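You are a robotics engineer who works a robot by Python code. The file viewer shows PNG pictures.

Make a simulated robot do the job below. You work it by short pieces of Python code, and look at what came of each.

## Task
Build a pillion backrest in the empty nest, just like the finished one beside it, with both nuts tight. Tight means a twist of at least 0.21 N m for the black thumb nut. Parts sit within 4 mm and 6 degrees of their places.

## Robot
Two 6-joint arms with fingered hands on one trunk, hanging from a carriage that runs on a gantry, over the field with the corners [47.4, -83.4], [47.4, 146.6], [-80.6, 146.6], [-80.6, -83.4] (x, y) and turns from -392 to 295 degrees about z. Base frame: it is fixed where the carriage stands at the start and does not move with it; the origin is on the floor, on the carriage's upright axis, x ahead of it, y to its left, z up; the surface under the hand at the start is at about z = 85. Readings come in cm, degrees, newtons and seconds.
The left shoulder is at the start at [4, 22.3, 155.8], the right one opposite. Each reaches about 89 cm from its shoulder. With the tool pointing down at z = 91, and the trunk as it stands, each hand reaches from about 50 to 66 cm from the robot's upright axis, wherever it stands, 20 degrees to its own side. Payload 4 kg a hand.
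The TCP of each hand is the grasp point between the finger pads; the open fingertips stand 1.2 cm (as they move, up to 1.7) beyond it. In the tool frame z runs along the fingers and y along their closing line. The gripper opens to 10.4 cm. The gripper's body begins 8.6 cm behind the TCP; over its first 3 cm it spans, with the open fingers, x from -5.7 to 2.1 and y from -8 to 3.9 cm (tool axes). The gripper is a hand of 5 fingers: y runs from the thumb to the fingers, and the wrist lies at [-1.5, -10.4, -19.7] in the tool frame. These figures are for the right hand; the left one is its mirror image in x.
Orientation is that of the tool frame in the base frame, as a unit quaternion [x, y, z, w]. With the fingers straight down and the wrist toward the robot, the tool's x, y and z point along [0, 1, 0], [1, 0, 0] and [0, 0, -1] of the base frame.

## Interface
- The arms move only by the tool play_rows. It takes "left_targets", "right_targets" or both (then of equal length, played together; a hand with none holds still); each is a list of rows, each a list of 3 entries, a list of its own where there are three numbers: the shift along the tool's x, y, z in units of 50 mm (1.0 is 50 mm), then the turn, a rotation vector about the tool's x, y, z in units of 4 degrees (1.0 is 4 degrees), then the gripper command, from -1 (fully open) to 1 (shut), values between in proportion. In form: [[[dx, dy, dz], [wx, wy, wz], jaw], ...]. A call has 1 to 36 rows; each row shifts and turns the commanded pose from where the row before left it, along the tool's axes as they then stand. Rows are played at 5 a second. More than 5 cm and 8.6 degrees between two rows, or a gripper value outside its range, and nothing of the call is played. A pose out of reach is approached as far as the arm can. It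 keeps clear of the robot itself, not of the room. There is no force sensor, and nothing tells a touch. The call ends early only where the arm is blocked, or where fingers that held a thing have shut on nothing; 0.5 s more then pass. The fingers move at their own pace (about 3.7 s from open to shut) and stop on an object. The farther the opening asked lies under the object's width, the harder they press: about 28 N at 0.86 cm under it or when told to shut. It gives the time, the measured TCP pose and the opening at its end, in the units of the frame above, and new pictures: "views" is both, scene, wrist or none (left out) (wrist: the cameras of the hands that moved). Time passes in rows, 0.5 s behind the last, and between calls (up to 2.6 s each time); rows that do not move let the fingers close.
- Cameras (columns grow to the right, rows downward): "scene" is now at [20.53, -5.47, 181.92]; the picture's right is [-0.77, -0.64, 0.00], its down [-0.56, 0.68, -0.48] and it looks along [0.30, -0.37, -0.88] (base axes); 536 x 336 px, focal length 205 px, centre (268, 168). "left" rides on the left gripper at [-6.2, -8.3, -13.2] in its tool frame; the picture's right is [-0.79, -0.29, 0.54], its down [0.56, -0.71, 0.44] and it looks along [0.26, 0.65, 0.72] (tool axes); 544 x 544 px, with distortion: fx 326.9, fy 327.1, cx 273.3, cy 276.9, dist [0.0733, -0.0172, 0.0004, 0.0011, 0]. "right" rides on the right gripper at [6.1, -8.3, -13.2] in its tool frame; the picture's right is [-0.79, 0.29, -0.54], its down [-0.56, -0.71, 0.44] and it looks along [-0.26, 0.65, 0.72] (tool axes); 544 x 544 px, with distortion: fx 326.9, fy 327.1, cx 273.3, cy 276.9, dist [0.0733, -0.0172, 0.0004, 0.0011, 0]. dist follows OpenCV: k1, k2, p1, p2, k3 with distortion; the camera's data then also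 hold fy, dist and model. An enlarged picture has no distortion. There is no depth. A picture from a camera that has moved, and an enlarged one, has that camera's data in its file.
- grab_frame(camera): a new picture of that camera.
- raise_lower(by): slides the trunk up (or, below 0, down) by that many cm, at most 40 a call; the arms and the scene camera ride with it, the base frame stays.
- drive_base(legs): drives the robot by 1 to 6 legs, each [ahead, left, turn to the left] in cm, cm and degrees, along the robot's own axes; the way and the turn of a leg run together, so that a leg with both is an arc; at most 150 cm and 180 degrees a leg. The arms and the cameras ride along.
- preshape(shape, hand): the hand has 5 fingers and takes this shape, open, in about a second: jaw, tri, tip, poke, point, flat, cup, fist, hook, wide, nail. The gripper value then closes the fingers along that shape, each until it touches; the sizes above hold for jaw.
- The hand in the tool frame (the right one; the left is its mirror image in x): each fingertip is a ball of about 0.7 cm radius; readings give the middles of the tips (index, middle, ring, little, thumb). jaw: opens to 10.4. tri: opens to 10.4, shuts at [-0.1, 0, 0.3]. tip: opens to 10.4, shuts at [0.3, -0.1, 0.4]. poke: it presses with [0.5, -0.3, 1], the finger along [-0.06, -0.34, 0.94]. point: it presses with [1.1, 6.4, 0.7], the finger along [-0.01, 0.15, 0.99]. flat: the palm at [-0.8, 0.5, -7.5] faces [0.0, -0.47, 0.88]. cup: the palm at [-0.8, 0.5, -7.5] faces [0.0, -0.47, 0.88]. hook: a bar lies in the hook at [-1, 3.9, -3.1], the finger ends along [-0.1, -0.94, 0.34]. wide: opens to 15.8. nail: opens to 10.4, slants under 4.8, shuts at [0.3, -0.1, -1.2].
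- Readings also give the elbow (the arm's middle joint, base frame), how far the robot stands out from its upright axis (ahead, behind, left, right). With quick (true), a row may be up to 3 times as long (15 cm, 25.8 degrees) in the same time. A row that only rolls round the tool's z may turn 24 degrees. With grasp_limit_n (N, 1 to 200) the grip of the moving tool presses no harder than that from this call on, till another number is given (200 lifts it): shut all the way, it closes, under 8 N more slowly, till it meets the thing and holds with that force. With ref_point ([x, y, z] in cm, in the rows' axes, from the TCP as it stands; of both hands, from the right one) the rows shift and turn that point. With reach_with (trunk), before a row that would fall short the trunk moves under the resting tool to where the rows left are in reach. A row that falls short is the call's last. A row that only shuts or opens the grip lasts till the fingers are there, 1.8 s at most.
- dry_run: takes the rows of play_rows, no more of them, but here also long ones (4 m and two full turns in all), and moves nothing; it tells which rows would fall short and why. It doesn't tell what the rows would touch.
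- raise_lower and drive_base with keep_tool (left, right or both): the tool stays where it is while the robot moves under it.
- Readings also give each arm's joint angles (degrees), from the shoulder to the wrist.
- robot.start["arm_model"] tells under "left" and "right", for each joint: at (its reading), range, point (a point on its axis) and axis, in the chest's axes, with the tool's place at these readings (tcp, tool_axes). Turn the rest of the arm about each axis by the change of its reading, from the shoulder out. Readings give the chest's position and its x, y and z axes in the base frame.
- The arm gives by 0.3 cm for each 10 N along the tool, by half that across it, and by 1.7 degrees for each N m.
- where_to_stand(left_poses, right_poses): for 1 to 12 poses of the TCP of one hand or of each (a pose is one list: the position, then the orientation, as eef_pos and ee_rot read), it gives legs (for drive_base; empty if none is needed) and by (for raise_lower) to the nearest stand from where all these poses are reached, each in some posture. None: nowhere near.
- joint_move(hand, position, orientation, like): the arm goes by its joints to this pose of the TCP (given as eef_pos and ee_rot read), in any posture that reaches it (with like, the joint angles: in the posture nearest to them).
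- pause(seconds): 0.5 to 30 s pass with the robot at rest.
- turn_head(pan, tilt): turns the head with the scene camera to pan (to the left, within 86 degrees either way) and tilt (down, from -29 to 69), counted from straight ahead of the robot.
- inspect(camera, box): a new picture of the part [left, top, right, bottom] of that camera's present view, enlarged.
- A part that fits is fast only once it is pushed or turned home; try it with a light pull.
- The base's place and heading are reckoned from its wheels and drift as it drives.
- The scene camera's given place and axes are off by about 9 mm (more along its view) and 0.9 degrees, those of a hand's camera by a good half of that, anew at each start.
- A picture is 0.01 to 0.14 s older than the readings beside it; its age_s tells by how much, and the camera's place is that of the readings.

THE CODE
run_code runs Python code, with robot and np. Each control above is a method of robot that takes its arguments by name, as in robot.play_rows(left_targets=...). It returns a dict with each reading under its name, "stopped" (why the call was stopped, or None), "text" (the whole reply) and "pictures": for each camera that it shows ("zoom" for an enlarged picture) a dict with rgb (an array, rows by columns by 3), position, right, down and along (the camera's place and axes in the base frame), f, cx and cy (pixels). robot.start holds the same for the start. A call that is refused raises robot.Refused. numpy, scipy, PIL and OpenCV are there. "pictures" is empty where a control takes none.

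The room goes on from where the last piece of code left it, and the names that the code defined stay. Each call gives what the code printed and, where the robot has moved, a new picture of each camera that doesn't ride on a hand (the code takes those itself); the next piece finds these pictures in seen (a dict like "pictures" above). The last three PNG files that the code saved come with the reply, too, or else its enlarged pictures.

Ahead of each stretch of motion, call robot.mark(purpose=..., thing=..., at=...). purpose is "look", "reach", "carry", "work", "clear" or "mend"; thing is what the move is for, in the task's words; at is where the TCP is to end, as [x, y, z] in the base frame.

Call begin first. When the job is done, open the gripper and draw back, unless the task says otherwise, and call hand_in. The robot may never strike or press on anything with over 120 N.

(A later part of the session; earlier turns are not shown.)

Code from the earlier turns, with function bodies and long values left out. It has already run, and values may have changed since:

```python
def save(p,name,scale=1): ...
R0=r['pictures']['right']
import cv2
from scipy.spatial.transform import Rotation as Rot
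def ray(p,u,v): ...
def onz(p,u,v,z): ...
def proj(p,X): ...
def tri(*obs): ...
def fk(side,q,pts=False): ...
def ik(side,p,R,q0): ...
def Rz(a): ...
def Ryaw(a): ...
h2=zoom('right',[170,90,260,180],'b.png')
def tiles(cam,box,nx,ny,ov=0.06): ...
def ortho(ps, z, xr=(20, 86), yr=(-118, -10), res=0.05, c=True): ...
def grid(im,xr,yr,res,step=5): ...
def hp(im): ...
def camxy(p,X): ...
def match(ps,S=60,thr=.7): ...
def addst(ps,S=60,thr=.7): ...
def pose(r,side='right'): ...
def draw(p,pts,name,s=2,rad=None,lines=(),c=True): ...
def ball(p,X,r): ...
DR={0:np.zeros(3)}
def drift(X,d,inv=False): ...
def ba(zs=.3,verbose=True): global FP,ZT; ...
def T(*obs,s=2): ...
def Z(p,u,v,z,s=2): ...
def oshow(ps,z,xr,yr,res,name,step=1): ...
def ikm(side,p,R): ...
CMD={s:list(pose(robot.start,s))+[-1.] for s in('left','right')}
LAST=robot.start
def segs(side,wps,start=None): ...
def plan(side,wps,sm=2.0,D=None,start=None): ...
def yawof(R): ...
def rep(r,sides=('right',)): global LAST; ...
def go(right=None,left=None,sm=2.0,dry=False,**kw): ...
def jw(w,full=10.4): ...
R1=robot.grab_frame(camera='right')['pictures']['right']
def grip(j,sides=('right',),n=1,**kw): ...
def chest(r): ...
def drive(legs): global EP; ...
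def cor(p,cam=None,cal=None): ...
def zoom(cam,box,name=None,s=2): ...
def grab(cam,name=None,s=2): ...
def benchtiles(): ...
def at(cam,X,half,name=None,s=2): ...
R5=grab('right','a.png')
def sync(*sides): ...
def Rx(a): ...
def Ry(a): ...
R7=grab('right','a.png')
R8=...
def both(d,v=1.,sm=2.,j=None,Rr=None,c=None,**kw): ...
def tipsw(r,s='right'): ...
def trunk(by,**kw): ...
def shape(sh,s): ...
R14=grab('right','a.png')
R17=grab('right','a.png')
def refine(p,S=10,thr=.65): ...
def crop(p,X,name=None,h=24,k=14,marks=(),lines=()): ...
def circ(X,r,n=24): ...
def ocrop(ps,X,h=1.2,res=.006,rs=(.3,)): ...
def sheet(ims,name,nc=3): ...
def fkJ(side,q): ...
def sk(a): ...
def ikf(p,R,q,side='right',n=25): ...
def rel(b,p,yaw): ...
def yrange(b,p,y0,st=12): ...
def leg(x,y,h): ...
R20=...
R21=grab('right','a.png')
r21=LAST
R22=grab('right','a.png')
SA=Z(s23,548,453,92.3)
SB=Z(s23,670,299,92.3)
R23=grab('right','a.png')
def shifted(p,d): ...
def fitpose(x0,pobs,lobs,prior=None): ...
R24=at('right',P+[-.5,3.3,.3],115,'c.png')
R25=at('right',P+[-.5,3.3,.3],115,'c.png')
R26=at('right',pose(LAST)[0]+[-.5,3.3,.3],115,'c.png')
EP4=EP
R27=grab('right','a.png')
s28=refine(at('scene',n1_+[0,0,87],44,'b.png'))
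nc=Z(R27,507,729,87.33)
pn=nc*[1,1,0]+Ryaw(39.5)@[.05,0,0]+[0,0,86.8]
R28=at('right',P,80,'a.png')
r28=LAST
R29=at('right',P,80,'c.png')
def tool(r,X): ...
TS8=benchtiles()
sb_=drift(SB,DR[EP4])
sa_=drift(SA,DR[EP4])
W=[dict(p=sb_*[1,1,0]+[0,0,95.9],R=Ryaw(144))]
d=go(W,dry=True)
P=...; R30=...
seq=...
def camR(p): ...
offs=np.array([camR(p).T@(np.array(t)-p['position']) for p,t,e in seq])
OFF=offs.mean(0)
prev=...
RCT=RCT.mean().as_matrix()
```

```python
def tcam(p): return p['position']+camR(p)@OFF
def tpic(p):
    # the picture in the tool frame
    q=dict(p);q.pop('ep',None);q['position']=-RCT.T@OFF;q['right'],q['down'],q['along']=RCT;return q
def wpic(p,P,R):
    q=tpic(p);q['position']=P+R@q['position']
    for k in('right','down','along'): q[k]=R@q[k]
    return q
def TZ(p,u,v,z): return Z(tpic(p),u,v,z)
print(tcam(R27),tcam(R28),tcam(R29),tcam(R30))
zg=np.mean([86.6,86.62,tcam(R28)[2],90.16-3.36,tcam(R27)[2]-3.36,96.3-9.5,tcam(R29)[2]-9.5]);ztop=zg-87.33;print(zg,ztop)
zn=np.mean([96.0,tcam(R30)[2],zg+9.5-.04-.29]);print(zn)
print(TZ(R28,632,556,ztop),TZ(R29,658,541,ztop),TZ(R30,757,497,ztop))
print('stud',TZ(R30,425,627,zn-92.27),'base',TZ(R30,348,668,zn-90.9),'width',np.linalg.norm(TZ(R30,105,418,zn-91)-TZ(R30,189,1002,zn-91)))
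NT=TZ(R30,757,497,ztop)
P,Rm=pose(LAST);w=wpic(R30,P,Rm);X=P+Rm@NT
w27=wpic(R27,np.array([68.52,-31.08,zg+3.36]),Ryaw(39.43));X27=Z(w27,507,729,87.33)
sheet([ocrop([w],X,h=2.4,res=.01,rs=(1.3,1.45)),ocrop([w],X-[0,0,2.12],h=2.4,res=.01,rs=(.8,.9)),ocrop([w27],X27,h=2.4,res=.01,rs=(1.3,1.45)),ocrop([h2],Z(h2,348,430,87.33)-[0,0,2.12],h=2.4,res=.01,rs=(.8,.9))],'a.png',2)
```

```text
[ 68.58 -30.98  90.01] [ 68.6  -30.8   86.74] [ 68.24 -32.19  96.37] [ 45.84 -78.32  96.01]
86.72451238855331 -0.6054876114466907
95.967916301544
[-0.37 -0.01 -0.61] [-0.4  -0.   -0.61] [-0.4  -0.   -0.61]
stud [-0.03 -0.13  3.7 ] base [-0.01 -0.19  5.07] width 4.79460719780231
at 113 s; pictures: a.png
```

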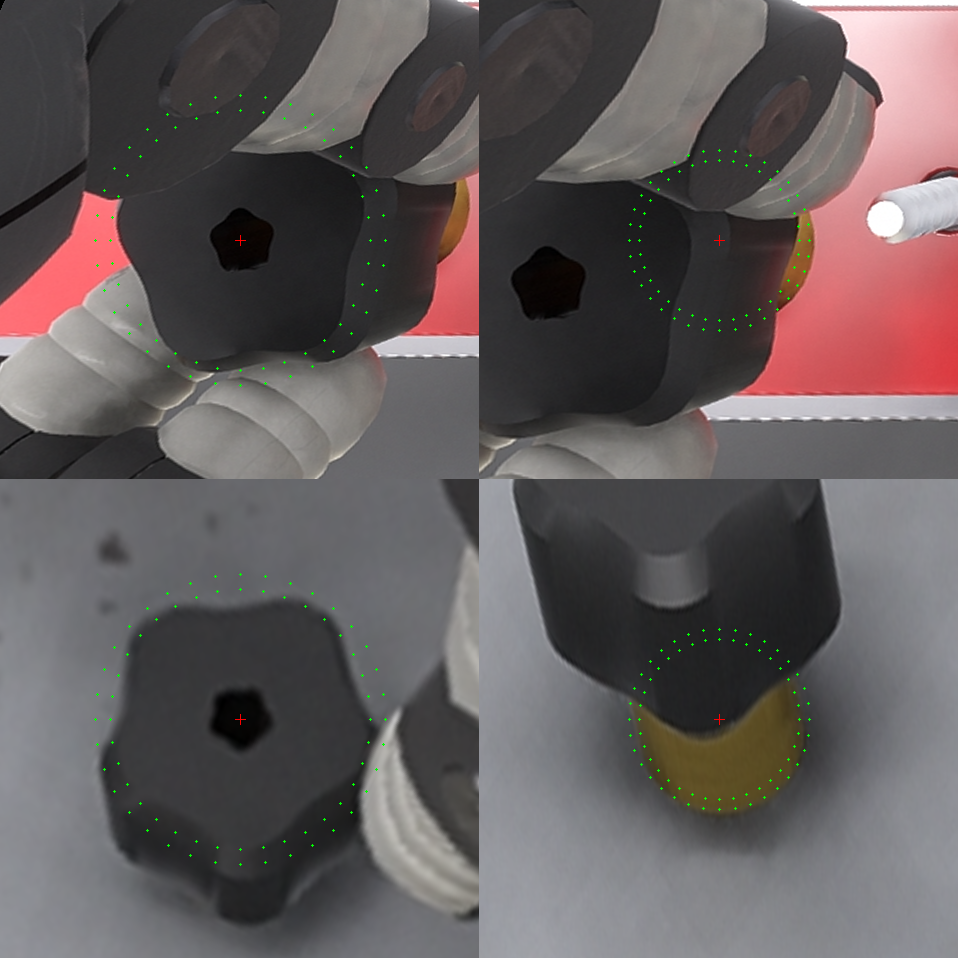

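```python
NT=np.array([-.37,-.04,-.69]);robot.mark(purpose='carry',thing='first black thumb nut',at=[45.7,-78.8,93.5])
CMD['right'][0][2]=zn
p0,Rc,_=CMD['right'];p1=p0+Rc@[.34,-.09,0]
r=go([dict(p=p1+[0,0,-1.4],v=1),dict(p=p1+[0,0,-2.5],v=.35)],sm=1.5)
def hz(name=None,h=80):
    return zoom('right',[277-h,345-h,277+h,345+h],name)
R31=hz('c.png');print(tcam(R31))
```

```text
7 rows
t 114.6 stopped None base [14.13, -35.39, 0.4] chest [14.24, -35.43, 156.14]
right p [ 45.54 -78.75  93.48] yaw 144.00 err [-0.18  0.04  0.01] [-0.    0.26  0.  ] w 1.86 q [13.3, 22.5, 0.0, 58.4, 37.8, -108.2, -155.4]
   tips [[0.68, 1.36, 0.43], [-0.92, 1.62, 0.38], [-2.77, -0.41, -6.55], [-4.31, -0.69, -7.05], [-0.05, -1.78, 0.36]]
[ 45.74 -78.63  93.51]
at 115 s; pictures: scene, c.png
```

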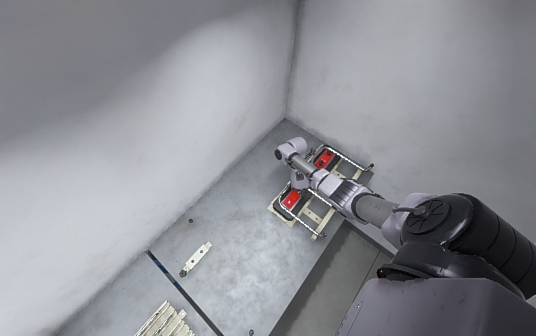

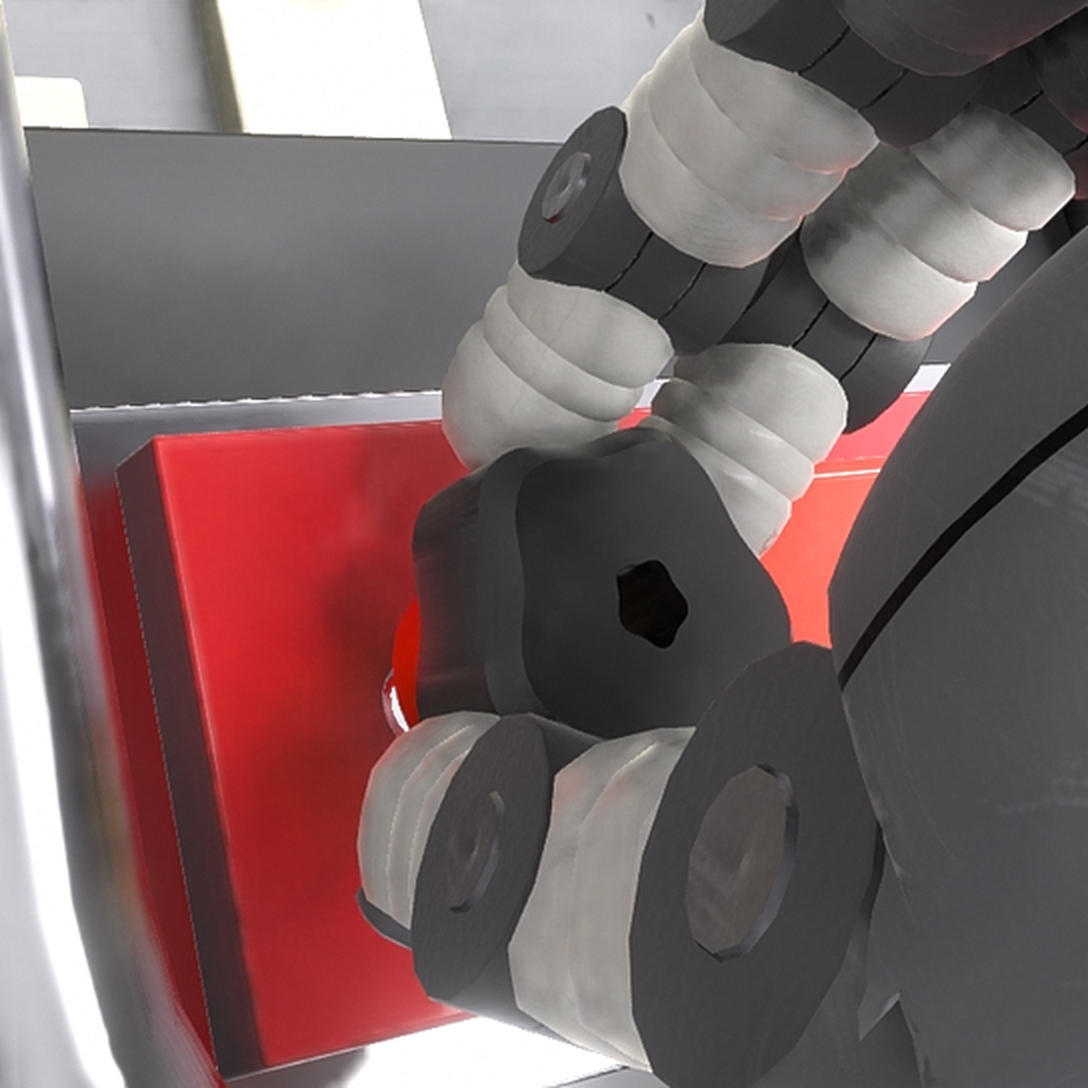

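```python
c1_=TZ(R30,105,418,zn-91);c2_=TZ(R30,189,1002,zn-91);print(c1_,c2_)
print(TZ(R31,155,436,zn-93.5),TZ(R31,264,1067,zn-93.5),TZ(R31,653,604,-.69))
r=go([dict(p=CMD['right'][0]+[0,0,-.4],v=.2)],sm=1)
R32=hz('c.png');print(tcam(R32))
```

```text
[3.01 0.6  4.97] [ 0.19 -3.27  4.97]
[2.71 0.74 2.47] [-0.1  -3.13  2.47] [-0.36 -0.06 -0.69]
3 rows
t 115.6 stopped None base [14.13, -35.39, 0.4] chest [14.23, -35.44, 156.14]
right p [ 45.78 -78.69  93.02] yaw 144.00 err [ 0.06  0.1  -0.05] [-0.05  0.36  0.  ] w 1.86 q [13.7, 22.3, 0.0, 57.2, 37.3, -107.6, -155.8]
   tips [[0.68, 1.36, 0.43], [-0.92, 1.62, 0.38], [-2.77, -0.41, -6.55], [-4.31, -0.69, -7.05], [-0.05, -1.78, 0.36]]
[ 45.79 -78.5   93.09]
at 116 s; pictures: scene, c.png
```

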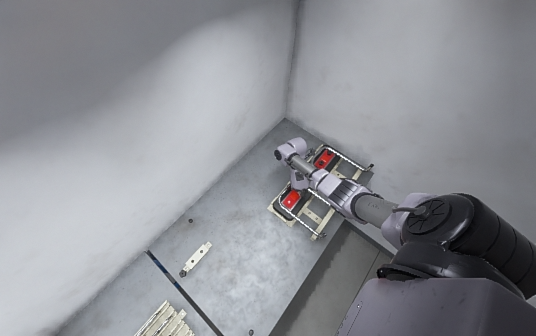

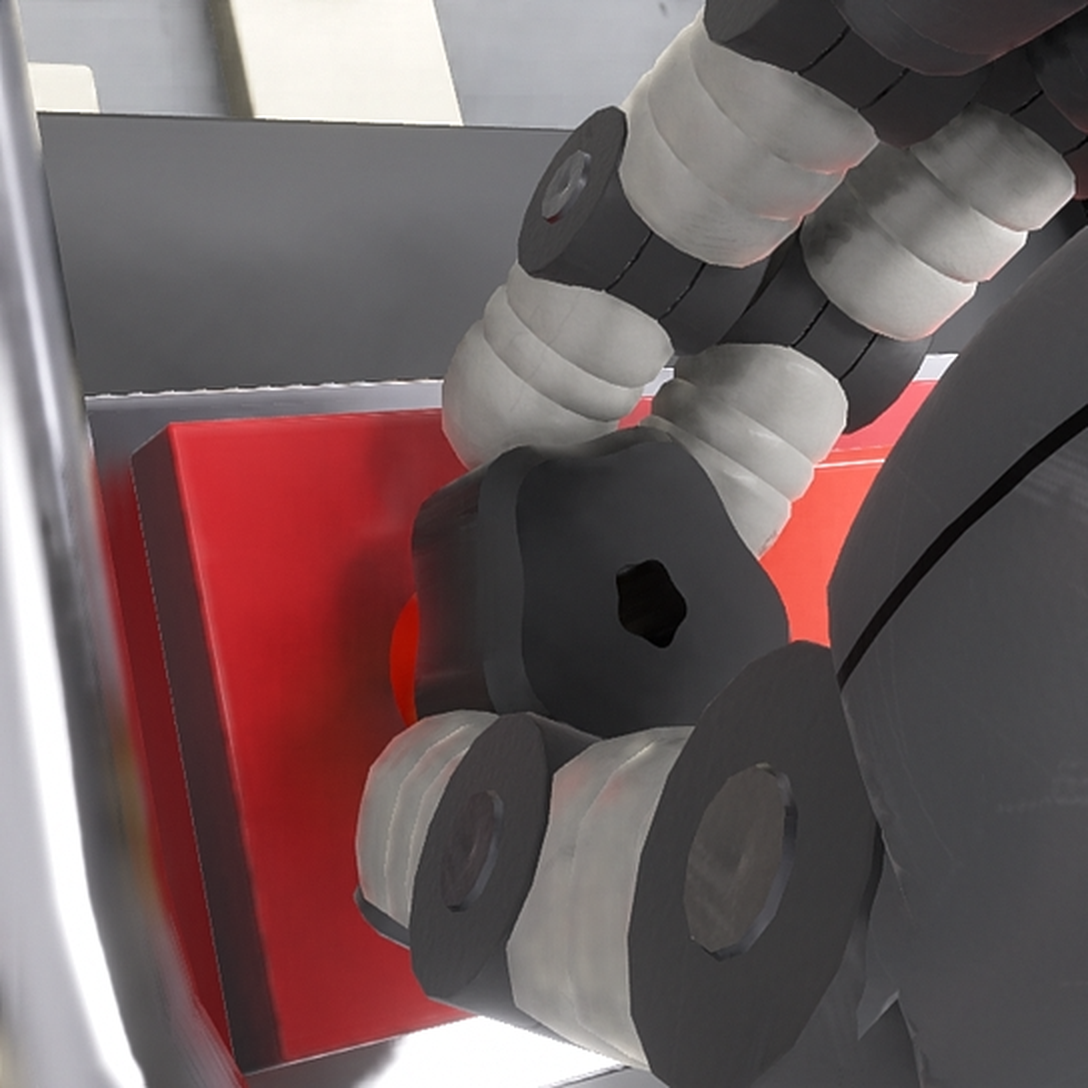

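```python
print(TZ(R32,170,423,zn-93.9),TZ(R32,282,1062,zn-93.9))
r=go([dict(p=CMD['right'][0]+[0,0,-.35],v=.2)],sm=1)
R33=hz('c.png');print(tcam(R33))
```

```text
[2.74 0.68 2.07] [-0.05 -3.17  2.07]
3 rows
t 116.6 stopped None base [14.13, -35.39, 0.4] chest [14.23, -35.45, 156.16]
right p [ 45.65 -78.68  92.93] yaw 144.00 err [-0.07  0.11  0.21] [-0.    0.51  0.  ] w 1.88 q [14.2, 22.1, 0.0, 56.0, 37.0, -107.1, -156.3]
   tips [[0.76, 1.47, 0.39], [-0.92, 1.62, 0.38], [-2.77, -0.41, -6.55], [-4.31, -0.69, -7.05], [-0.05, -1.78, 0.36]]
[ 45.68 -78.76  92.98]
at 117 s; pictures: scene, c.png
```

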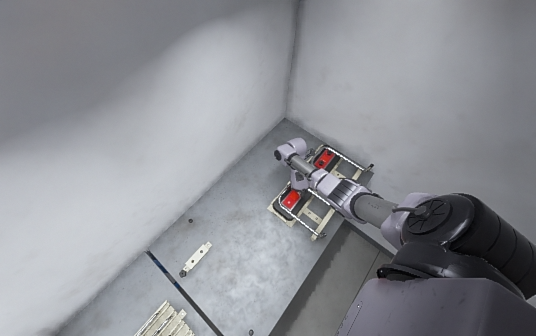

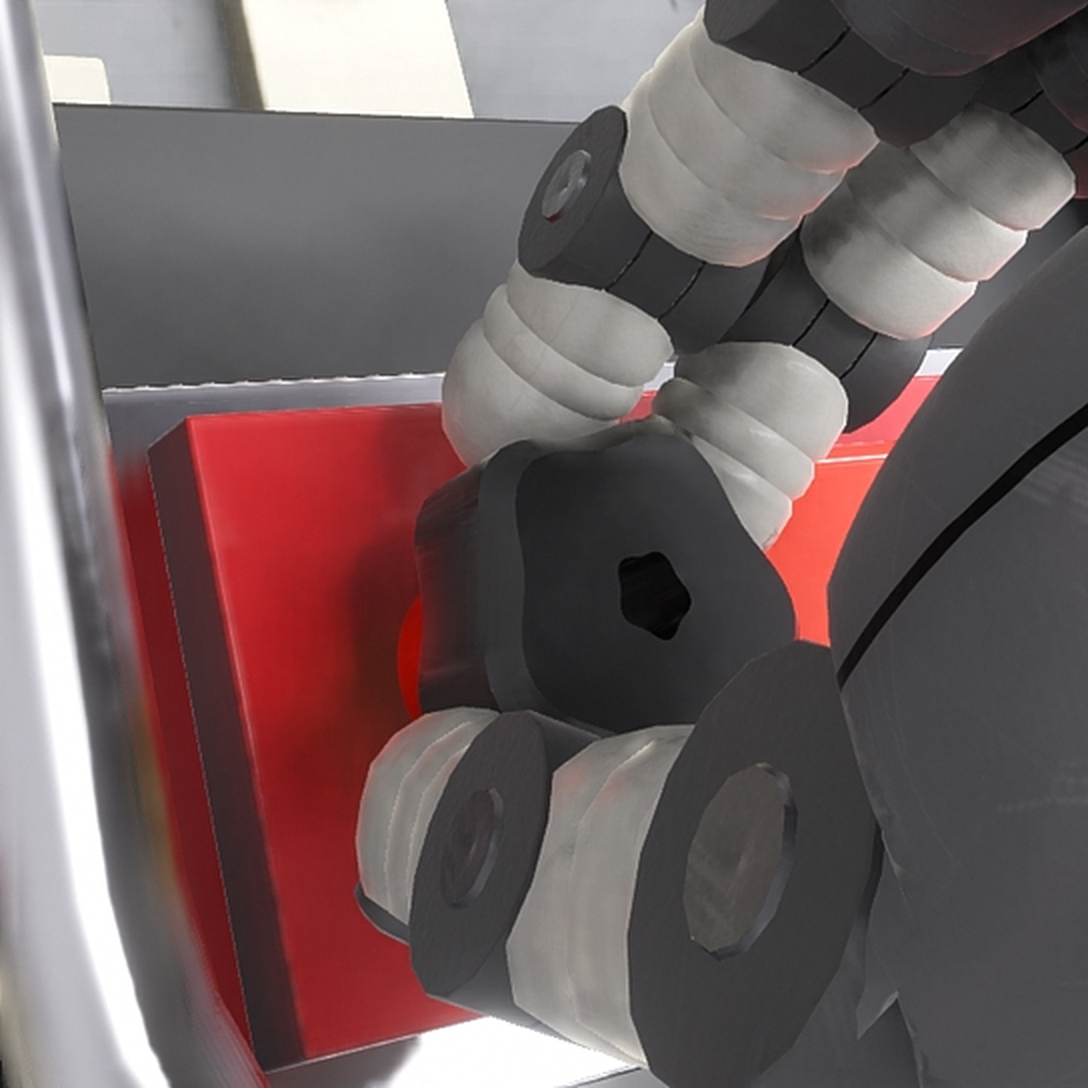

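```python
def spin(deg,step=12,ref=None,j=None,pre=(),post=(),**kw):
    # deg>0: clockwise from above
    ref=np.r_[NT[:2],0] if ref is None else np.array(ref,float);p,R,j0=CMD['right'];j=j0 if j is None else j
    n=int(np.ceil(abs(deg)/step))+1;w=np.ones(n);w[0]=w[-1]=.5;w*=deg/w.sum()
    rows=list(pre)+[[[0,0,0],[0,0,float(a/4)],float(j)] for a in w]+list(post)
    r=robot.play_rows(right_targets=rows,ref_point=ref.tolist(),**kw)
    R2=R@Rz(deg);CMD['right']=[p+R@ref-R2@ref,R2,rows[-1][2]];rep(r);return r
robot.mark(purpose='work',thing='first black thumb nut',at=[45.9,-78.4,92.8])
r=spin(288,12)
R34=hz('c.png');print(tcam(R34));s31=refine(at('scene',[49,-76,92],44,'b.png'))
```

```text
t 122.1 stopped None base [14.13, -35.39, 0.4] chest [14.25, -35.45, 156.15]
right p [ 46.13 -78.89  92.9 ] yaw -144.00 err [-0.03 -0.06  0.18] [-0.05 -0.1  -0.  ] w 1.76 q [5.9, 9.4, 0.0, 65.7, -13.4, -101.1, 141.7]
   tips [[0.72, 1.4, 0.5], [-0.92, 1.62, 0.38], [-2.77, -0.41, -6.55], [-4.31, -0.69, -7.05], [-0.05, -1.78, 0.36]]
[ 46.01 -78.77  92.96]
ref 29 [-0.05 -0.02] [0.01 0.05]
at 122 s; pictures: scene, c.png, b.png
```

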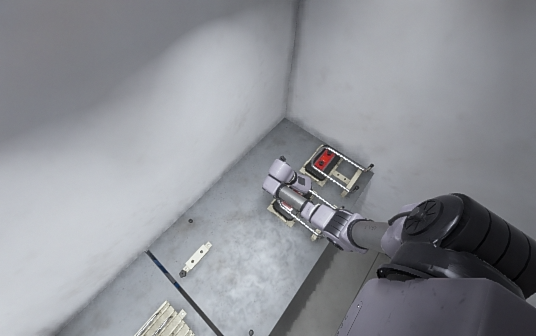

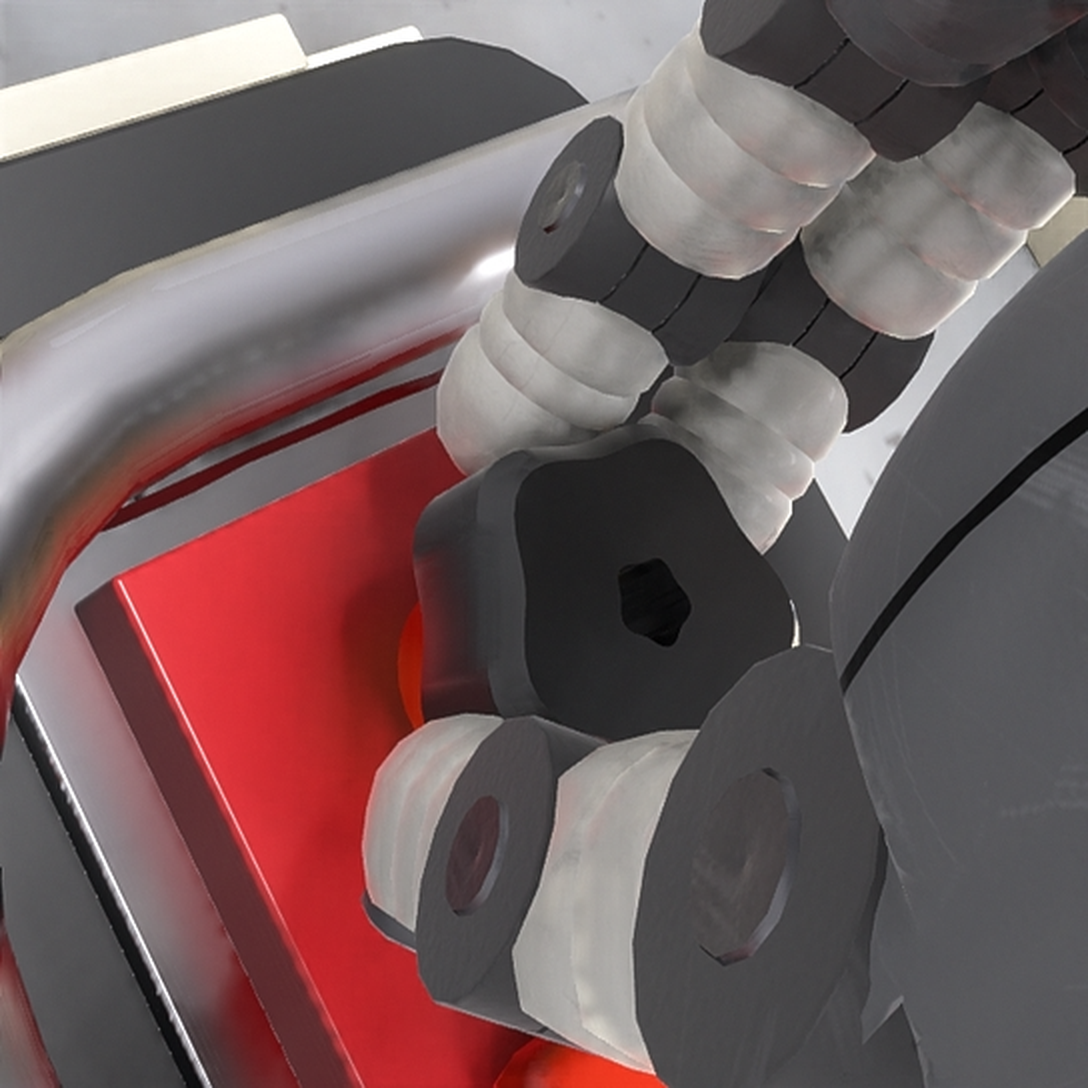

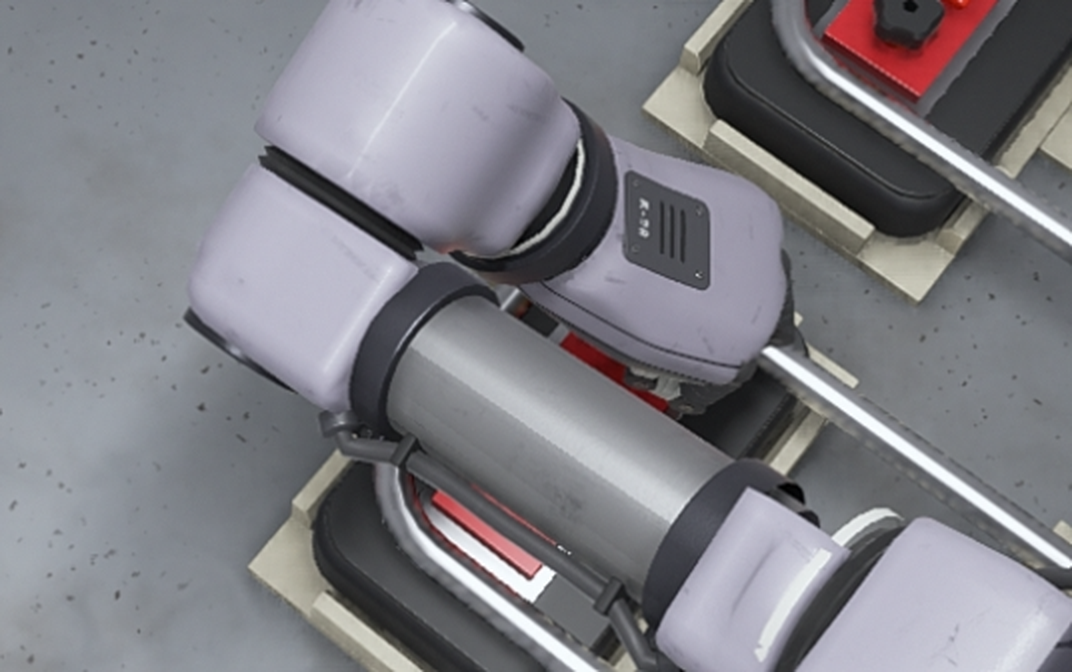

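```python
JO=jw(4.0)
def rewind(dz,deg=288):
    pre=[[[0,0,0],[0,0,0],JO]]
    if dz: pre+=[[[0,0,-dz/5],[0,0,0],JO]];CMD['right'][0]=CMD['right'][0]+[0,0,dz]
    return spin(-deg,22,j=JO,pre=pre)
r=rewind(.38)
R35=hz('c.png');print(tcam(R35));s32=refine(at('scene',[49,-76,92],44,'b.png'))
```

```text
t 127.0 stopped None base [14.13, -35.39, 0.4] chest [14.23, -35.43, 156.15]
right p [ 45.7  -78.62  93.27] yaw 144.26 err [-0.02  0.17  0.17] [ 0.31 -0.1   0.26] w 3.99 q [13.1, 22.6, 0.0, 58.2, 38.0, -107.7, -156.0]
   tips [[0.77, 2.69, 0.37], [-1.02, 2.69, 0.4], [-2.6, -0.68, -5.52], [-4.19, -0.98, -6.15], [0.03, -2.88, 0.36]]
[ 45.71 -78.5   93.27]
ref 48 [-0.06 -0.01] [0.01 0.01]
at 127 s; pictures: scene, c.png, b.png
```

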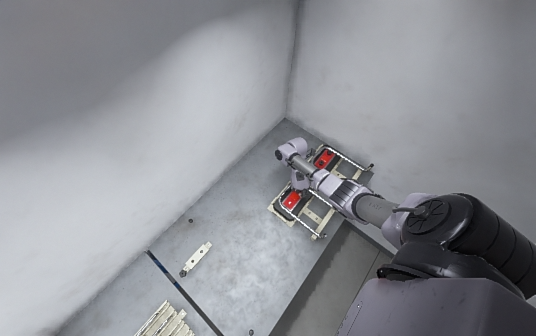

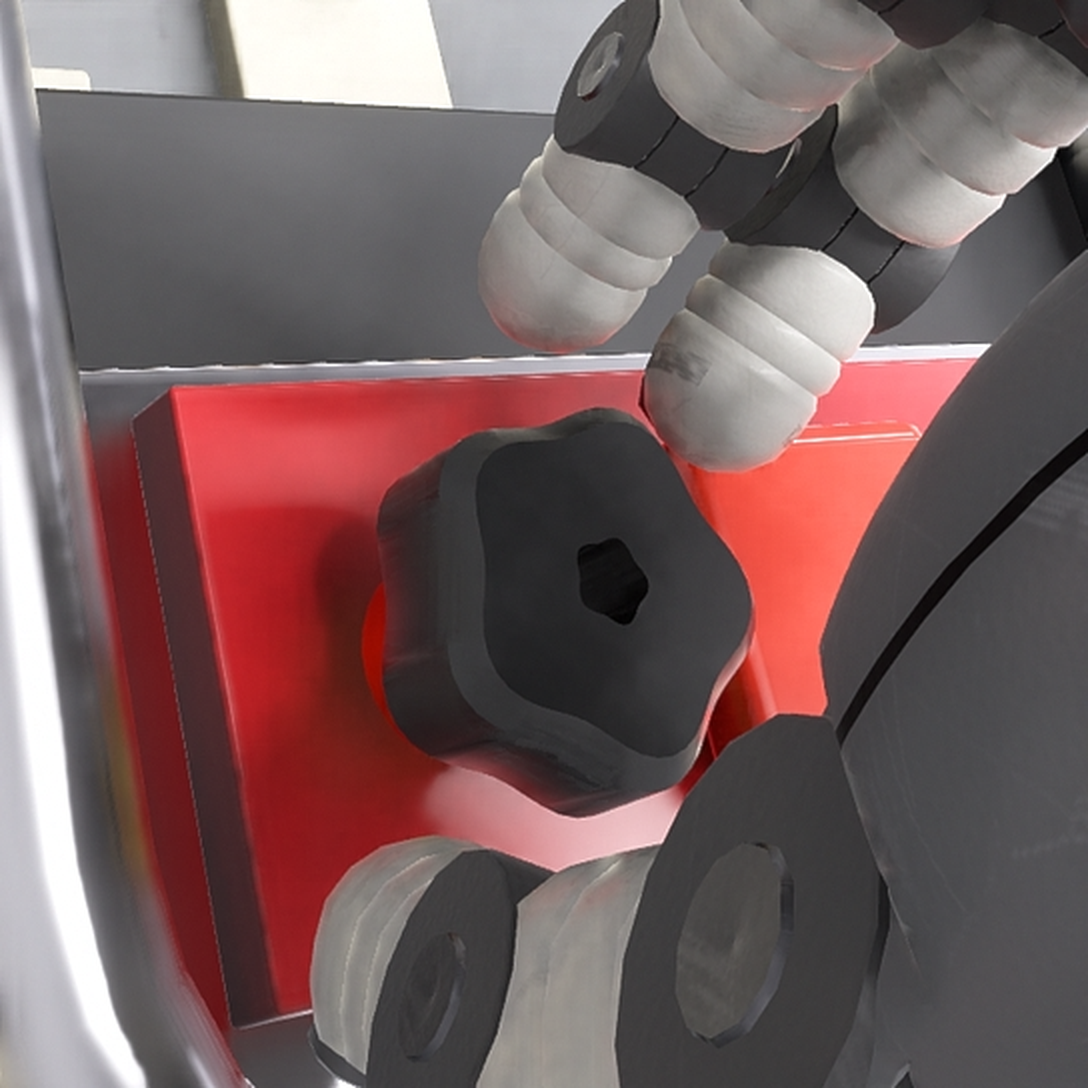

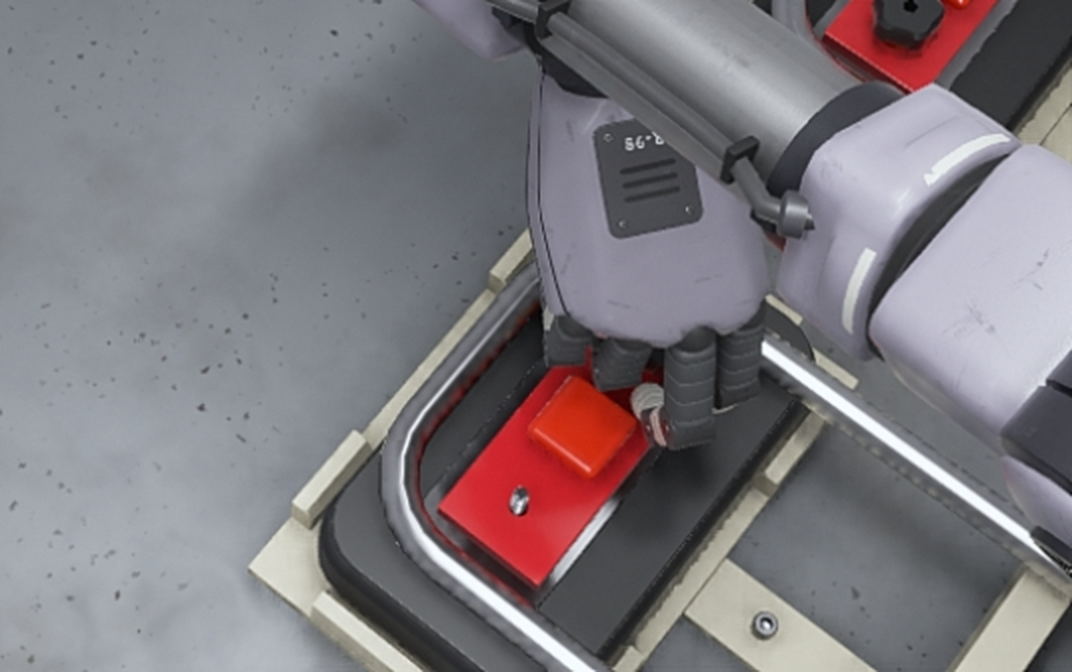

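```python
def nutm(p,hole,ca,cb,zp):
    a=TZ(p,*ca,zp);b=TZ(p,*cb,zp);e=(a-b)/np.linalg.norm(a-b);n=np.array([-e[1],e[0],0]);c=(a+b)/2;n*=np.sign(n@-c);c=c+2.0*n
    o,d=ray(cor(tpic(p)),hole[0]/2-.25,hole[1]/2-.25);t=((c-o)[:2]@d[:2])/(d[:2]@d[:2]);X=o+t*d
    print('width %.3f'%np.linalg.norm(a-b),'axis',c,'nut',X,'height %.2f'%(zp-X[2]));return X
nutm(R31,(653,604),(155,436),(264,1067),2.5)
nutm(R32,(651,604),(170,423),(282,1062),2.12)
nutm(R33,(655,595),(187,417),(304,1058),1.9)
X=nutm(R35,(613,581),(172,386),(278,1014),2.22)
sheet([ocrop([wpic(p,np.zeros(3),Ryaw(0))],Ryaw(0)@TZ(p,*h,z),h=2,res=.008,rs=(1.3,1.45)) for p,h,z in[(R32,(651,604),-.69),(R34,(655,603),-.72),(R35,(613,581),X[2])]],'a.png')
```

```text
width 4.789 axis [-0.32 -0.01  2.5 ] nut [-0.37 -0.05 -0.67] height 3.17
width 4.770 axis [-0.29 -0.05  2.12] nut [-0.33 -0.09 -0.71] height 2.83
width 4.752 axis [-0.34 -0.03  1.9 ] nut [-0.33 -0.02 -0.74] height 2.64
width 4.790 axis [-0.19  0.27  2.22] nut [-0.24  0.23 -0.21] height 2.43
at 127 s; pictures: a.png
```

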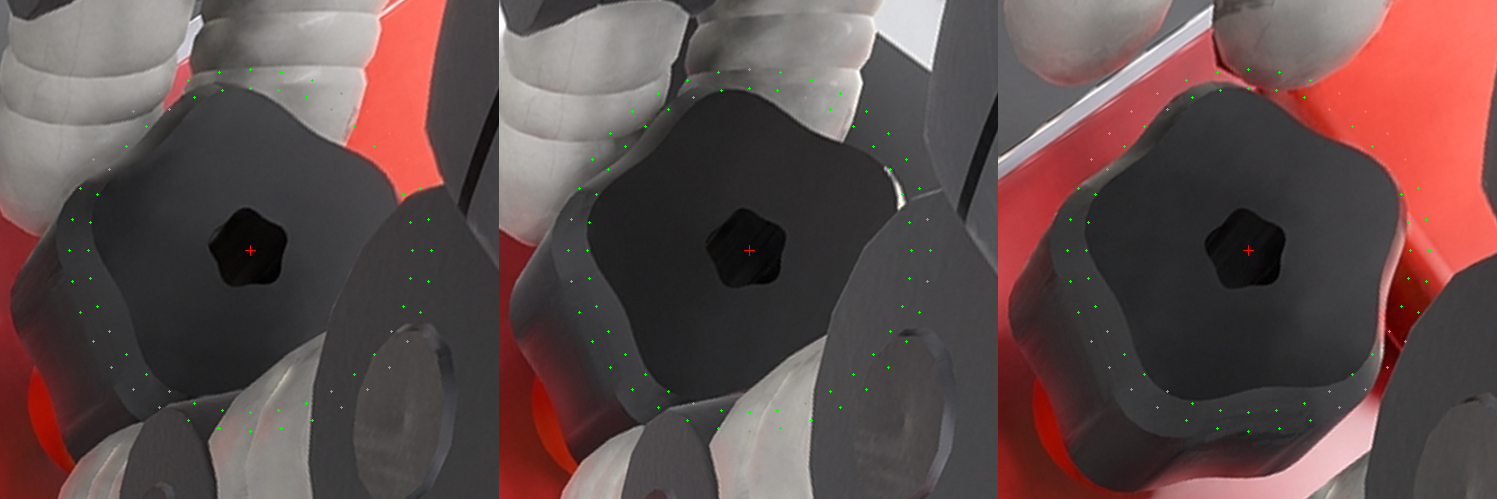

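```python
def regrip(X,dz=0,lim=14):
    p,R,_=CMD['right'];d=np.r_[(X-NT)[:2],-dz];CMD['right']=[p+R@d,R,1]
    r=robot.play_rows(right_targets=[[(d/5).tolist(),[0,0,0],jw(3.2)],[[0,0,0],[0,0,0],1]],grasp_limit_n=lim);rep(r);return r
regrip(X,-.15,16);Ra=hz('a.png')
r=spin(288,18)
R36=hz('c.png');print(tcam(R36))
```

```text
t 128.9 stopped None base [14.13, -35.39, 0.4] chest [14.24, -35.43, 156.14]
right p [ 45.34 -78.6   93.09] yaw 144.10 err [-0.09  0.13  0.14] [0.1  0.05 0.1 ] w 1.99 q [12.9, 22.5, 0.0, 58.1, 37.9, -107.4, -155.9]
   tips [[0.74, 1.39, 0.43], [-0.99, 1.56, 0.43], [-2.6, -0.7, -6.01], [-4.19, -0.89, -6.52], [0.01, -1.97, 0.28]]
t 132.8 stopped None base [14.13, -35.39, 0.4] chest [14.24, -35.46, 156.14]
right p [ 45.8  -78.78  92.99] yaw -144.00 err [-0.07 -0.    0.04] [-0.26 -0.25 -0.  ] w 1.88 q [5.2, 9.5, 0.0, 66.7, -13.3, -101.1, 141.8]
   tips [[0.63, 1.4, 0.25], [-0.99, 1.56, 0.43], [-2.71, -0.5, -6.61], [-4.31, -0.71, -7.03], [0.0, -1.91, 0.34]]
[ 45.79 -78.8   92.93]
at 133 s; pictures: scene, a.png, c.png
```

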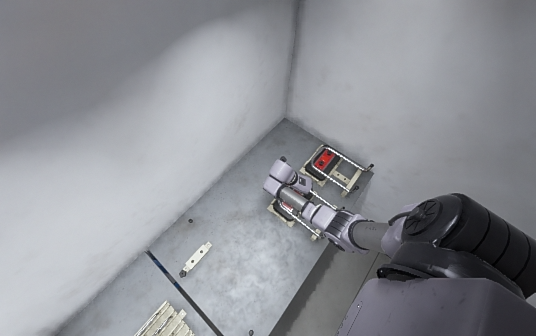

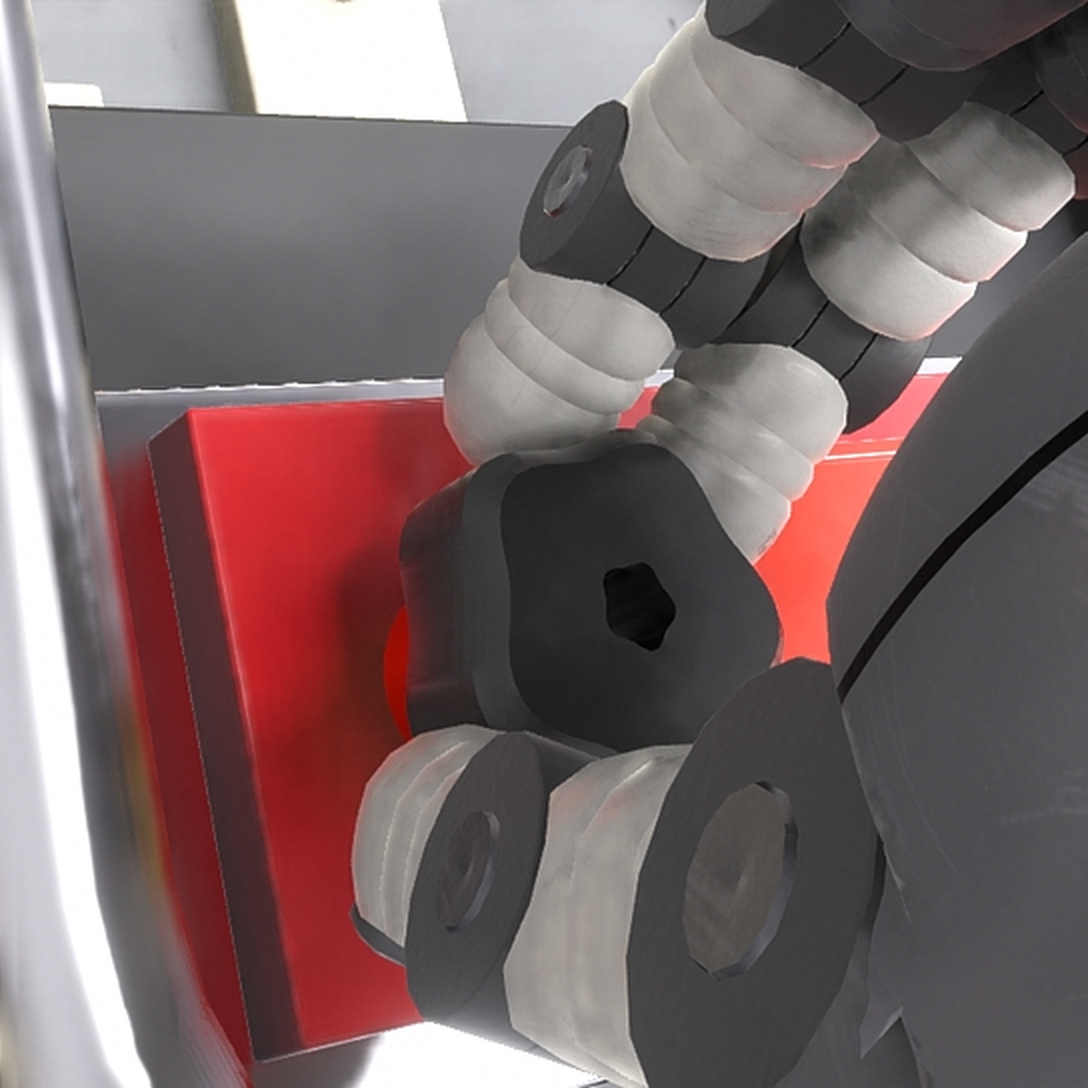

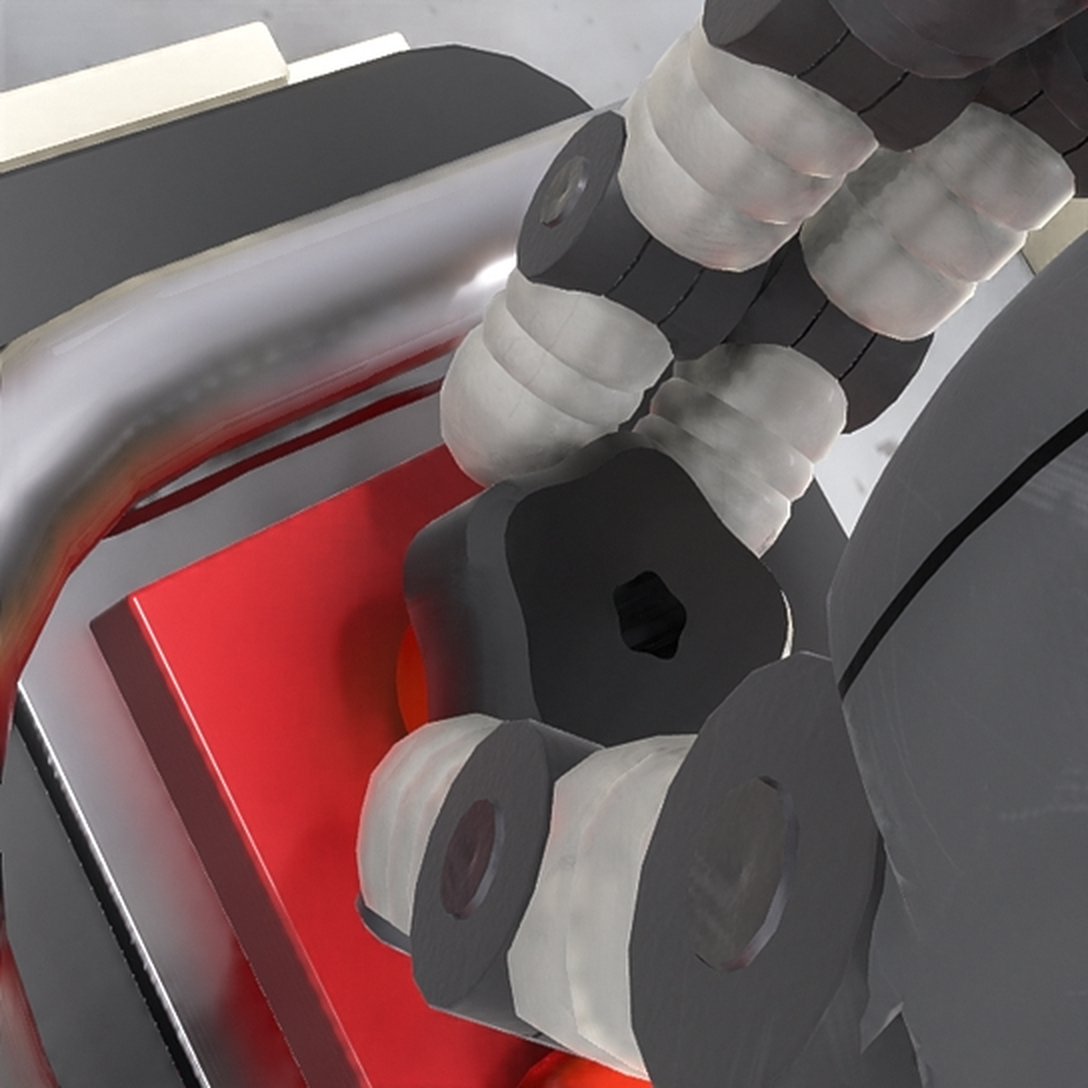

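```python
def nuthole(p,z=-.5):
    g=cv2.GaussianBlur(cv2.cvtColor(np.asarray(p['rgb'],np.uint8),cv2.COLOR_RGB2GRAY).astype(np.float32),(0,0),1.0)
    b=cv2.blur(g,(25,25));sub=b[255:350,275:370];v,u=np.unravel_index(sub.argmin(),sub.shape);u+=275;v+=255
    yy,xx=np.mgrid[:544,:544];rr=np.hypot(xx-u,yy-v);th=(np.median(g[(rr>30)&(rr<40)])+np.median(g[rr<10]))/2
    m=((g<th)&(rr<30)).astype(np.uint8);n,l,st,_=cv2.connectedComponentsWithStats(m);m=l==1+st[1:,4].argmax()
    from scipy.ndimage import binary_fill_holes
    m=binary_fill_holes(m);q=cor(tpic(p));d=np.outer((xx[m]-p['cx'])/p['f'],q['right'])+np.outer((yy[m]-p['cy'])/p['f'],q['down'])+q['along']
    X=q['position']+d*((z-q['position'][2])/d[:,2:]);c=X.mean(0);w=(X[:,1]-c[1])+1j*(X[:,0]-c[0])
    return (xx[m].mean()*2+.5,yy[m].mean()*2+.5),np.degrees(np.angle((w**5).sum()))/5
for p in(R32,R33,R34,R35,Ra,R36): print(nuthole(p))
r=rewind(.15)
R37=hz('c.png');print(tcam(R37),nuthole(R37))
```

```text
((np.float64(649.52), np.float64(603.2618181818182)), np.float64(6.670614322729658))
((np.float64(652.161996497373), np.float64(594.470227670753)), np.float64(5.509748353617201))
((np.float64(652.2473684210527), np.float64(601.0771929824562)), np.float64(6.995733216267385))
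((np.float64(610.7320942883047), np.float64(579.8871260199456)), np.float64(6.8121514241672045))
((np.float64(637.693232413179), np.float64(605.1108637577917)), np.float64(5.8663648466238865))
((np.float64(649.1507936507936), np.float64(615.3165784832452)), np.float64(16.83508803043799))
t 137.8 stopped None base [14.13, -35.39, 0.4] chest [14.24, -35.44, 156.15]
right p [ 45.46 -78.69  93.23] yaw 144.26 err [0.03 0.04 0.13] [ 0.1  -0.2   0.26] w 4.01 q [12.6, 22.6, 0.0, 59.0, 38.1, -107.6, -155.6]
   tips [[0.88, 2.74, 0.38], [-1.0, 2.69, 0.47], [-2.6, -0.69, -5.55], [-4.28, -1.01, -6.13], [0.12, -2.71, 0.31]]
[ 45.57 -78.63  93.26] ((np.float64(617.3735213830755), np.float64(601.1078252957234)), np.float64(15.101836948554128))
at 138 s; pictures: scene, c.png
```

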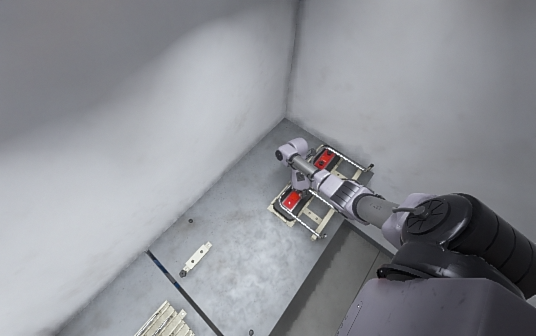

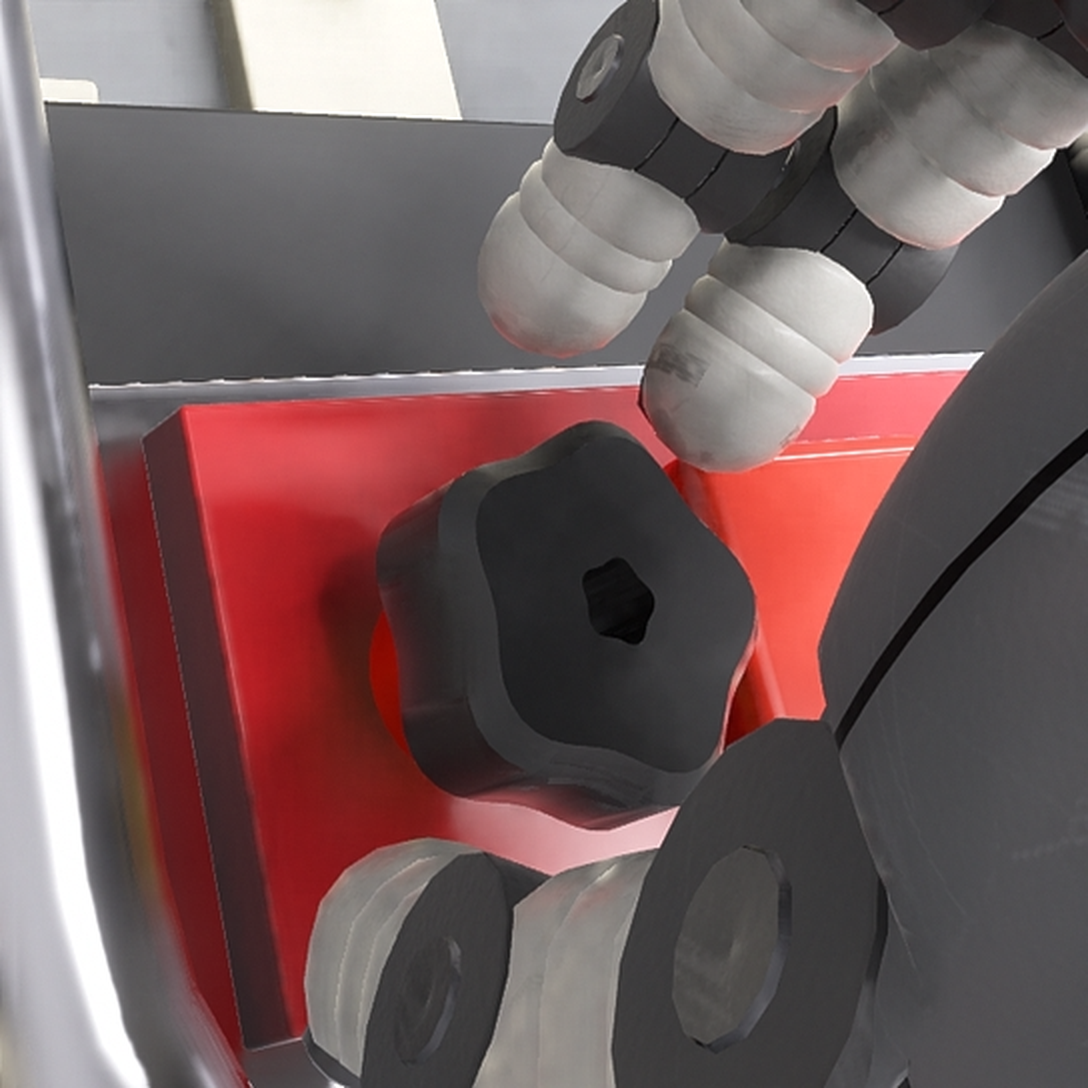

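```python
X=nutm(R37,(619,602),(182,406),(288,1038),2.22)
E37=zoom('right',[20,230,290,500],'a.png')
regrip(X,-.15,16);Ra=hz();print(nuthole(Ra))
r=spin(288,18)
R38=hz('c.png');print(tcam(R38),nuthole(R38))
```

```text
width 4.791 axis [-0.34  0.15  2.22] nut [-0.37  0.13 -0.16] height 2.38
t 139.9 stopped None base [14.13, -35.39, 0.4] chest [14.24, -35.44, 156.14]
right p [ 45.26 -78.69  92.85] yaw 144.10 err [-0.03 -0.06 -0.1 ] [-0.05 -0.15  0.1 ] w 2.08 q [12.6, 22.4, 0.0, 58.5, 37.9, -107.3, -155.7]
   tips [[0.69, 1.35, 0.35], [-0.95, 1.63, 0.42], [-2.56, -0.68, -6.14], [-4.2, -1.03, -6.63], [0.08, -2.05, 0.33]]
((np.float64(637.7590627763042), np.float64(619.4938107869142)), np.float64(15.856416649385793))
t 143.7 stopped None base [14.13, -35.39, 0.4] chest [14.28, -35.45, 156.14]
right p [ 45.71 -78.76  93.  ] yaw -144.10 err [-0.02 -0.08  0.05] [ 0.   0.  -0.1] w 1.78 q [5.1, 9.4, 0.0, 66.8, -13.1, -101.5, 141.9]
   tips [[0.66, 1.35, 0.35], [-1.04, 1.61, 0.38], [-2.74, -0.4, -6.61], [-4.21, -0.69, -7.09], [0.14, -1.88, 0.34]]
[ 45.68 -78.51  93.  ] ((np.float64(632.3462897526501), np.float64(613.23851590106)), np.float64(8.797740336795963))
at 144 s; pictures: scene, a.png, c.png
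```

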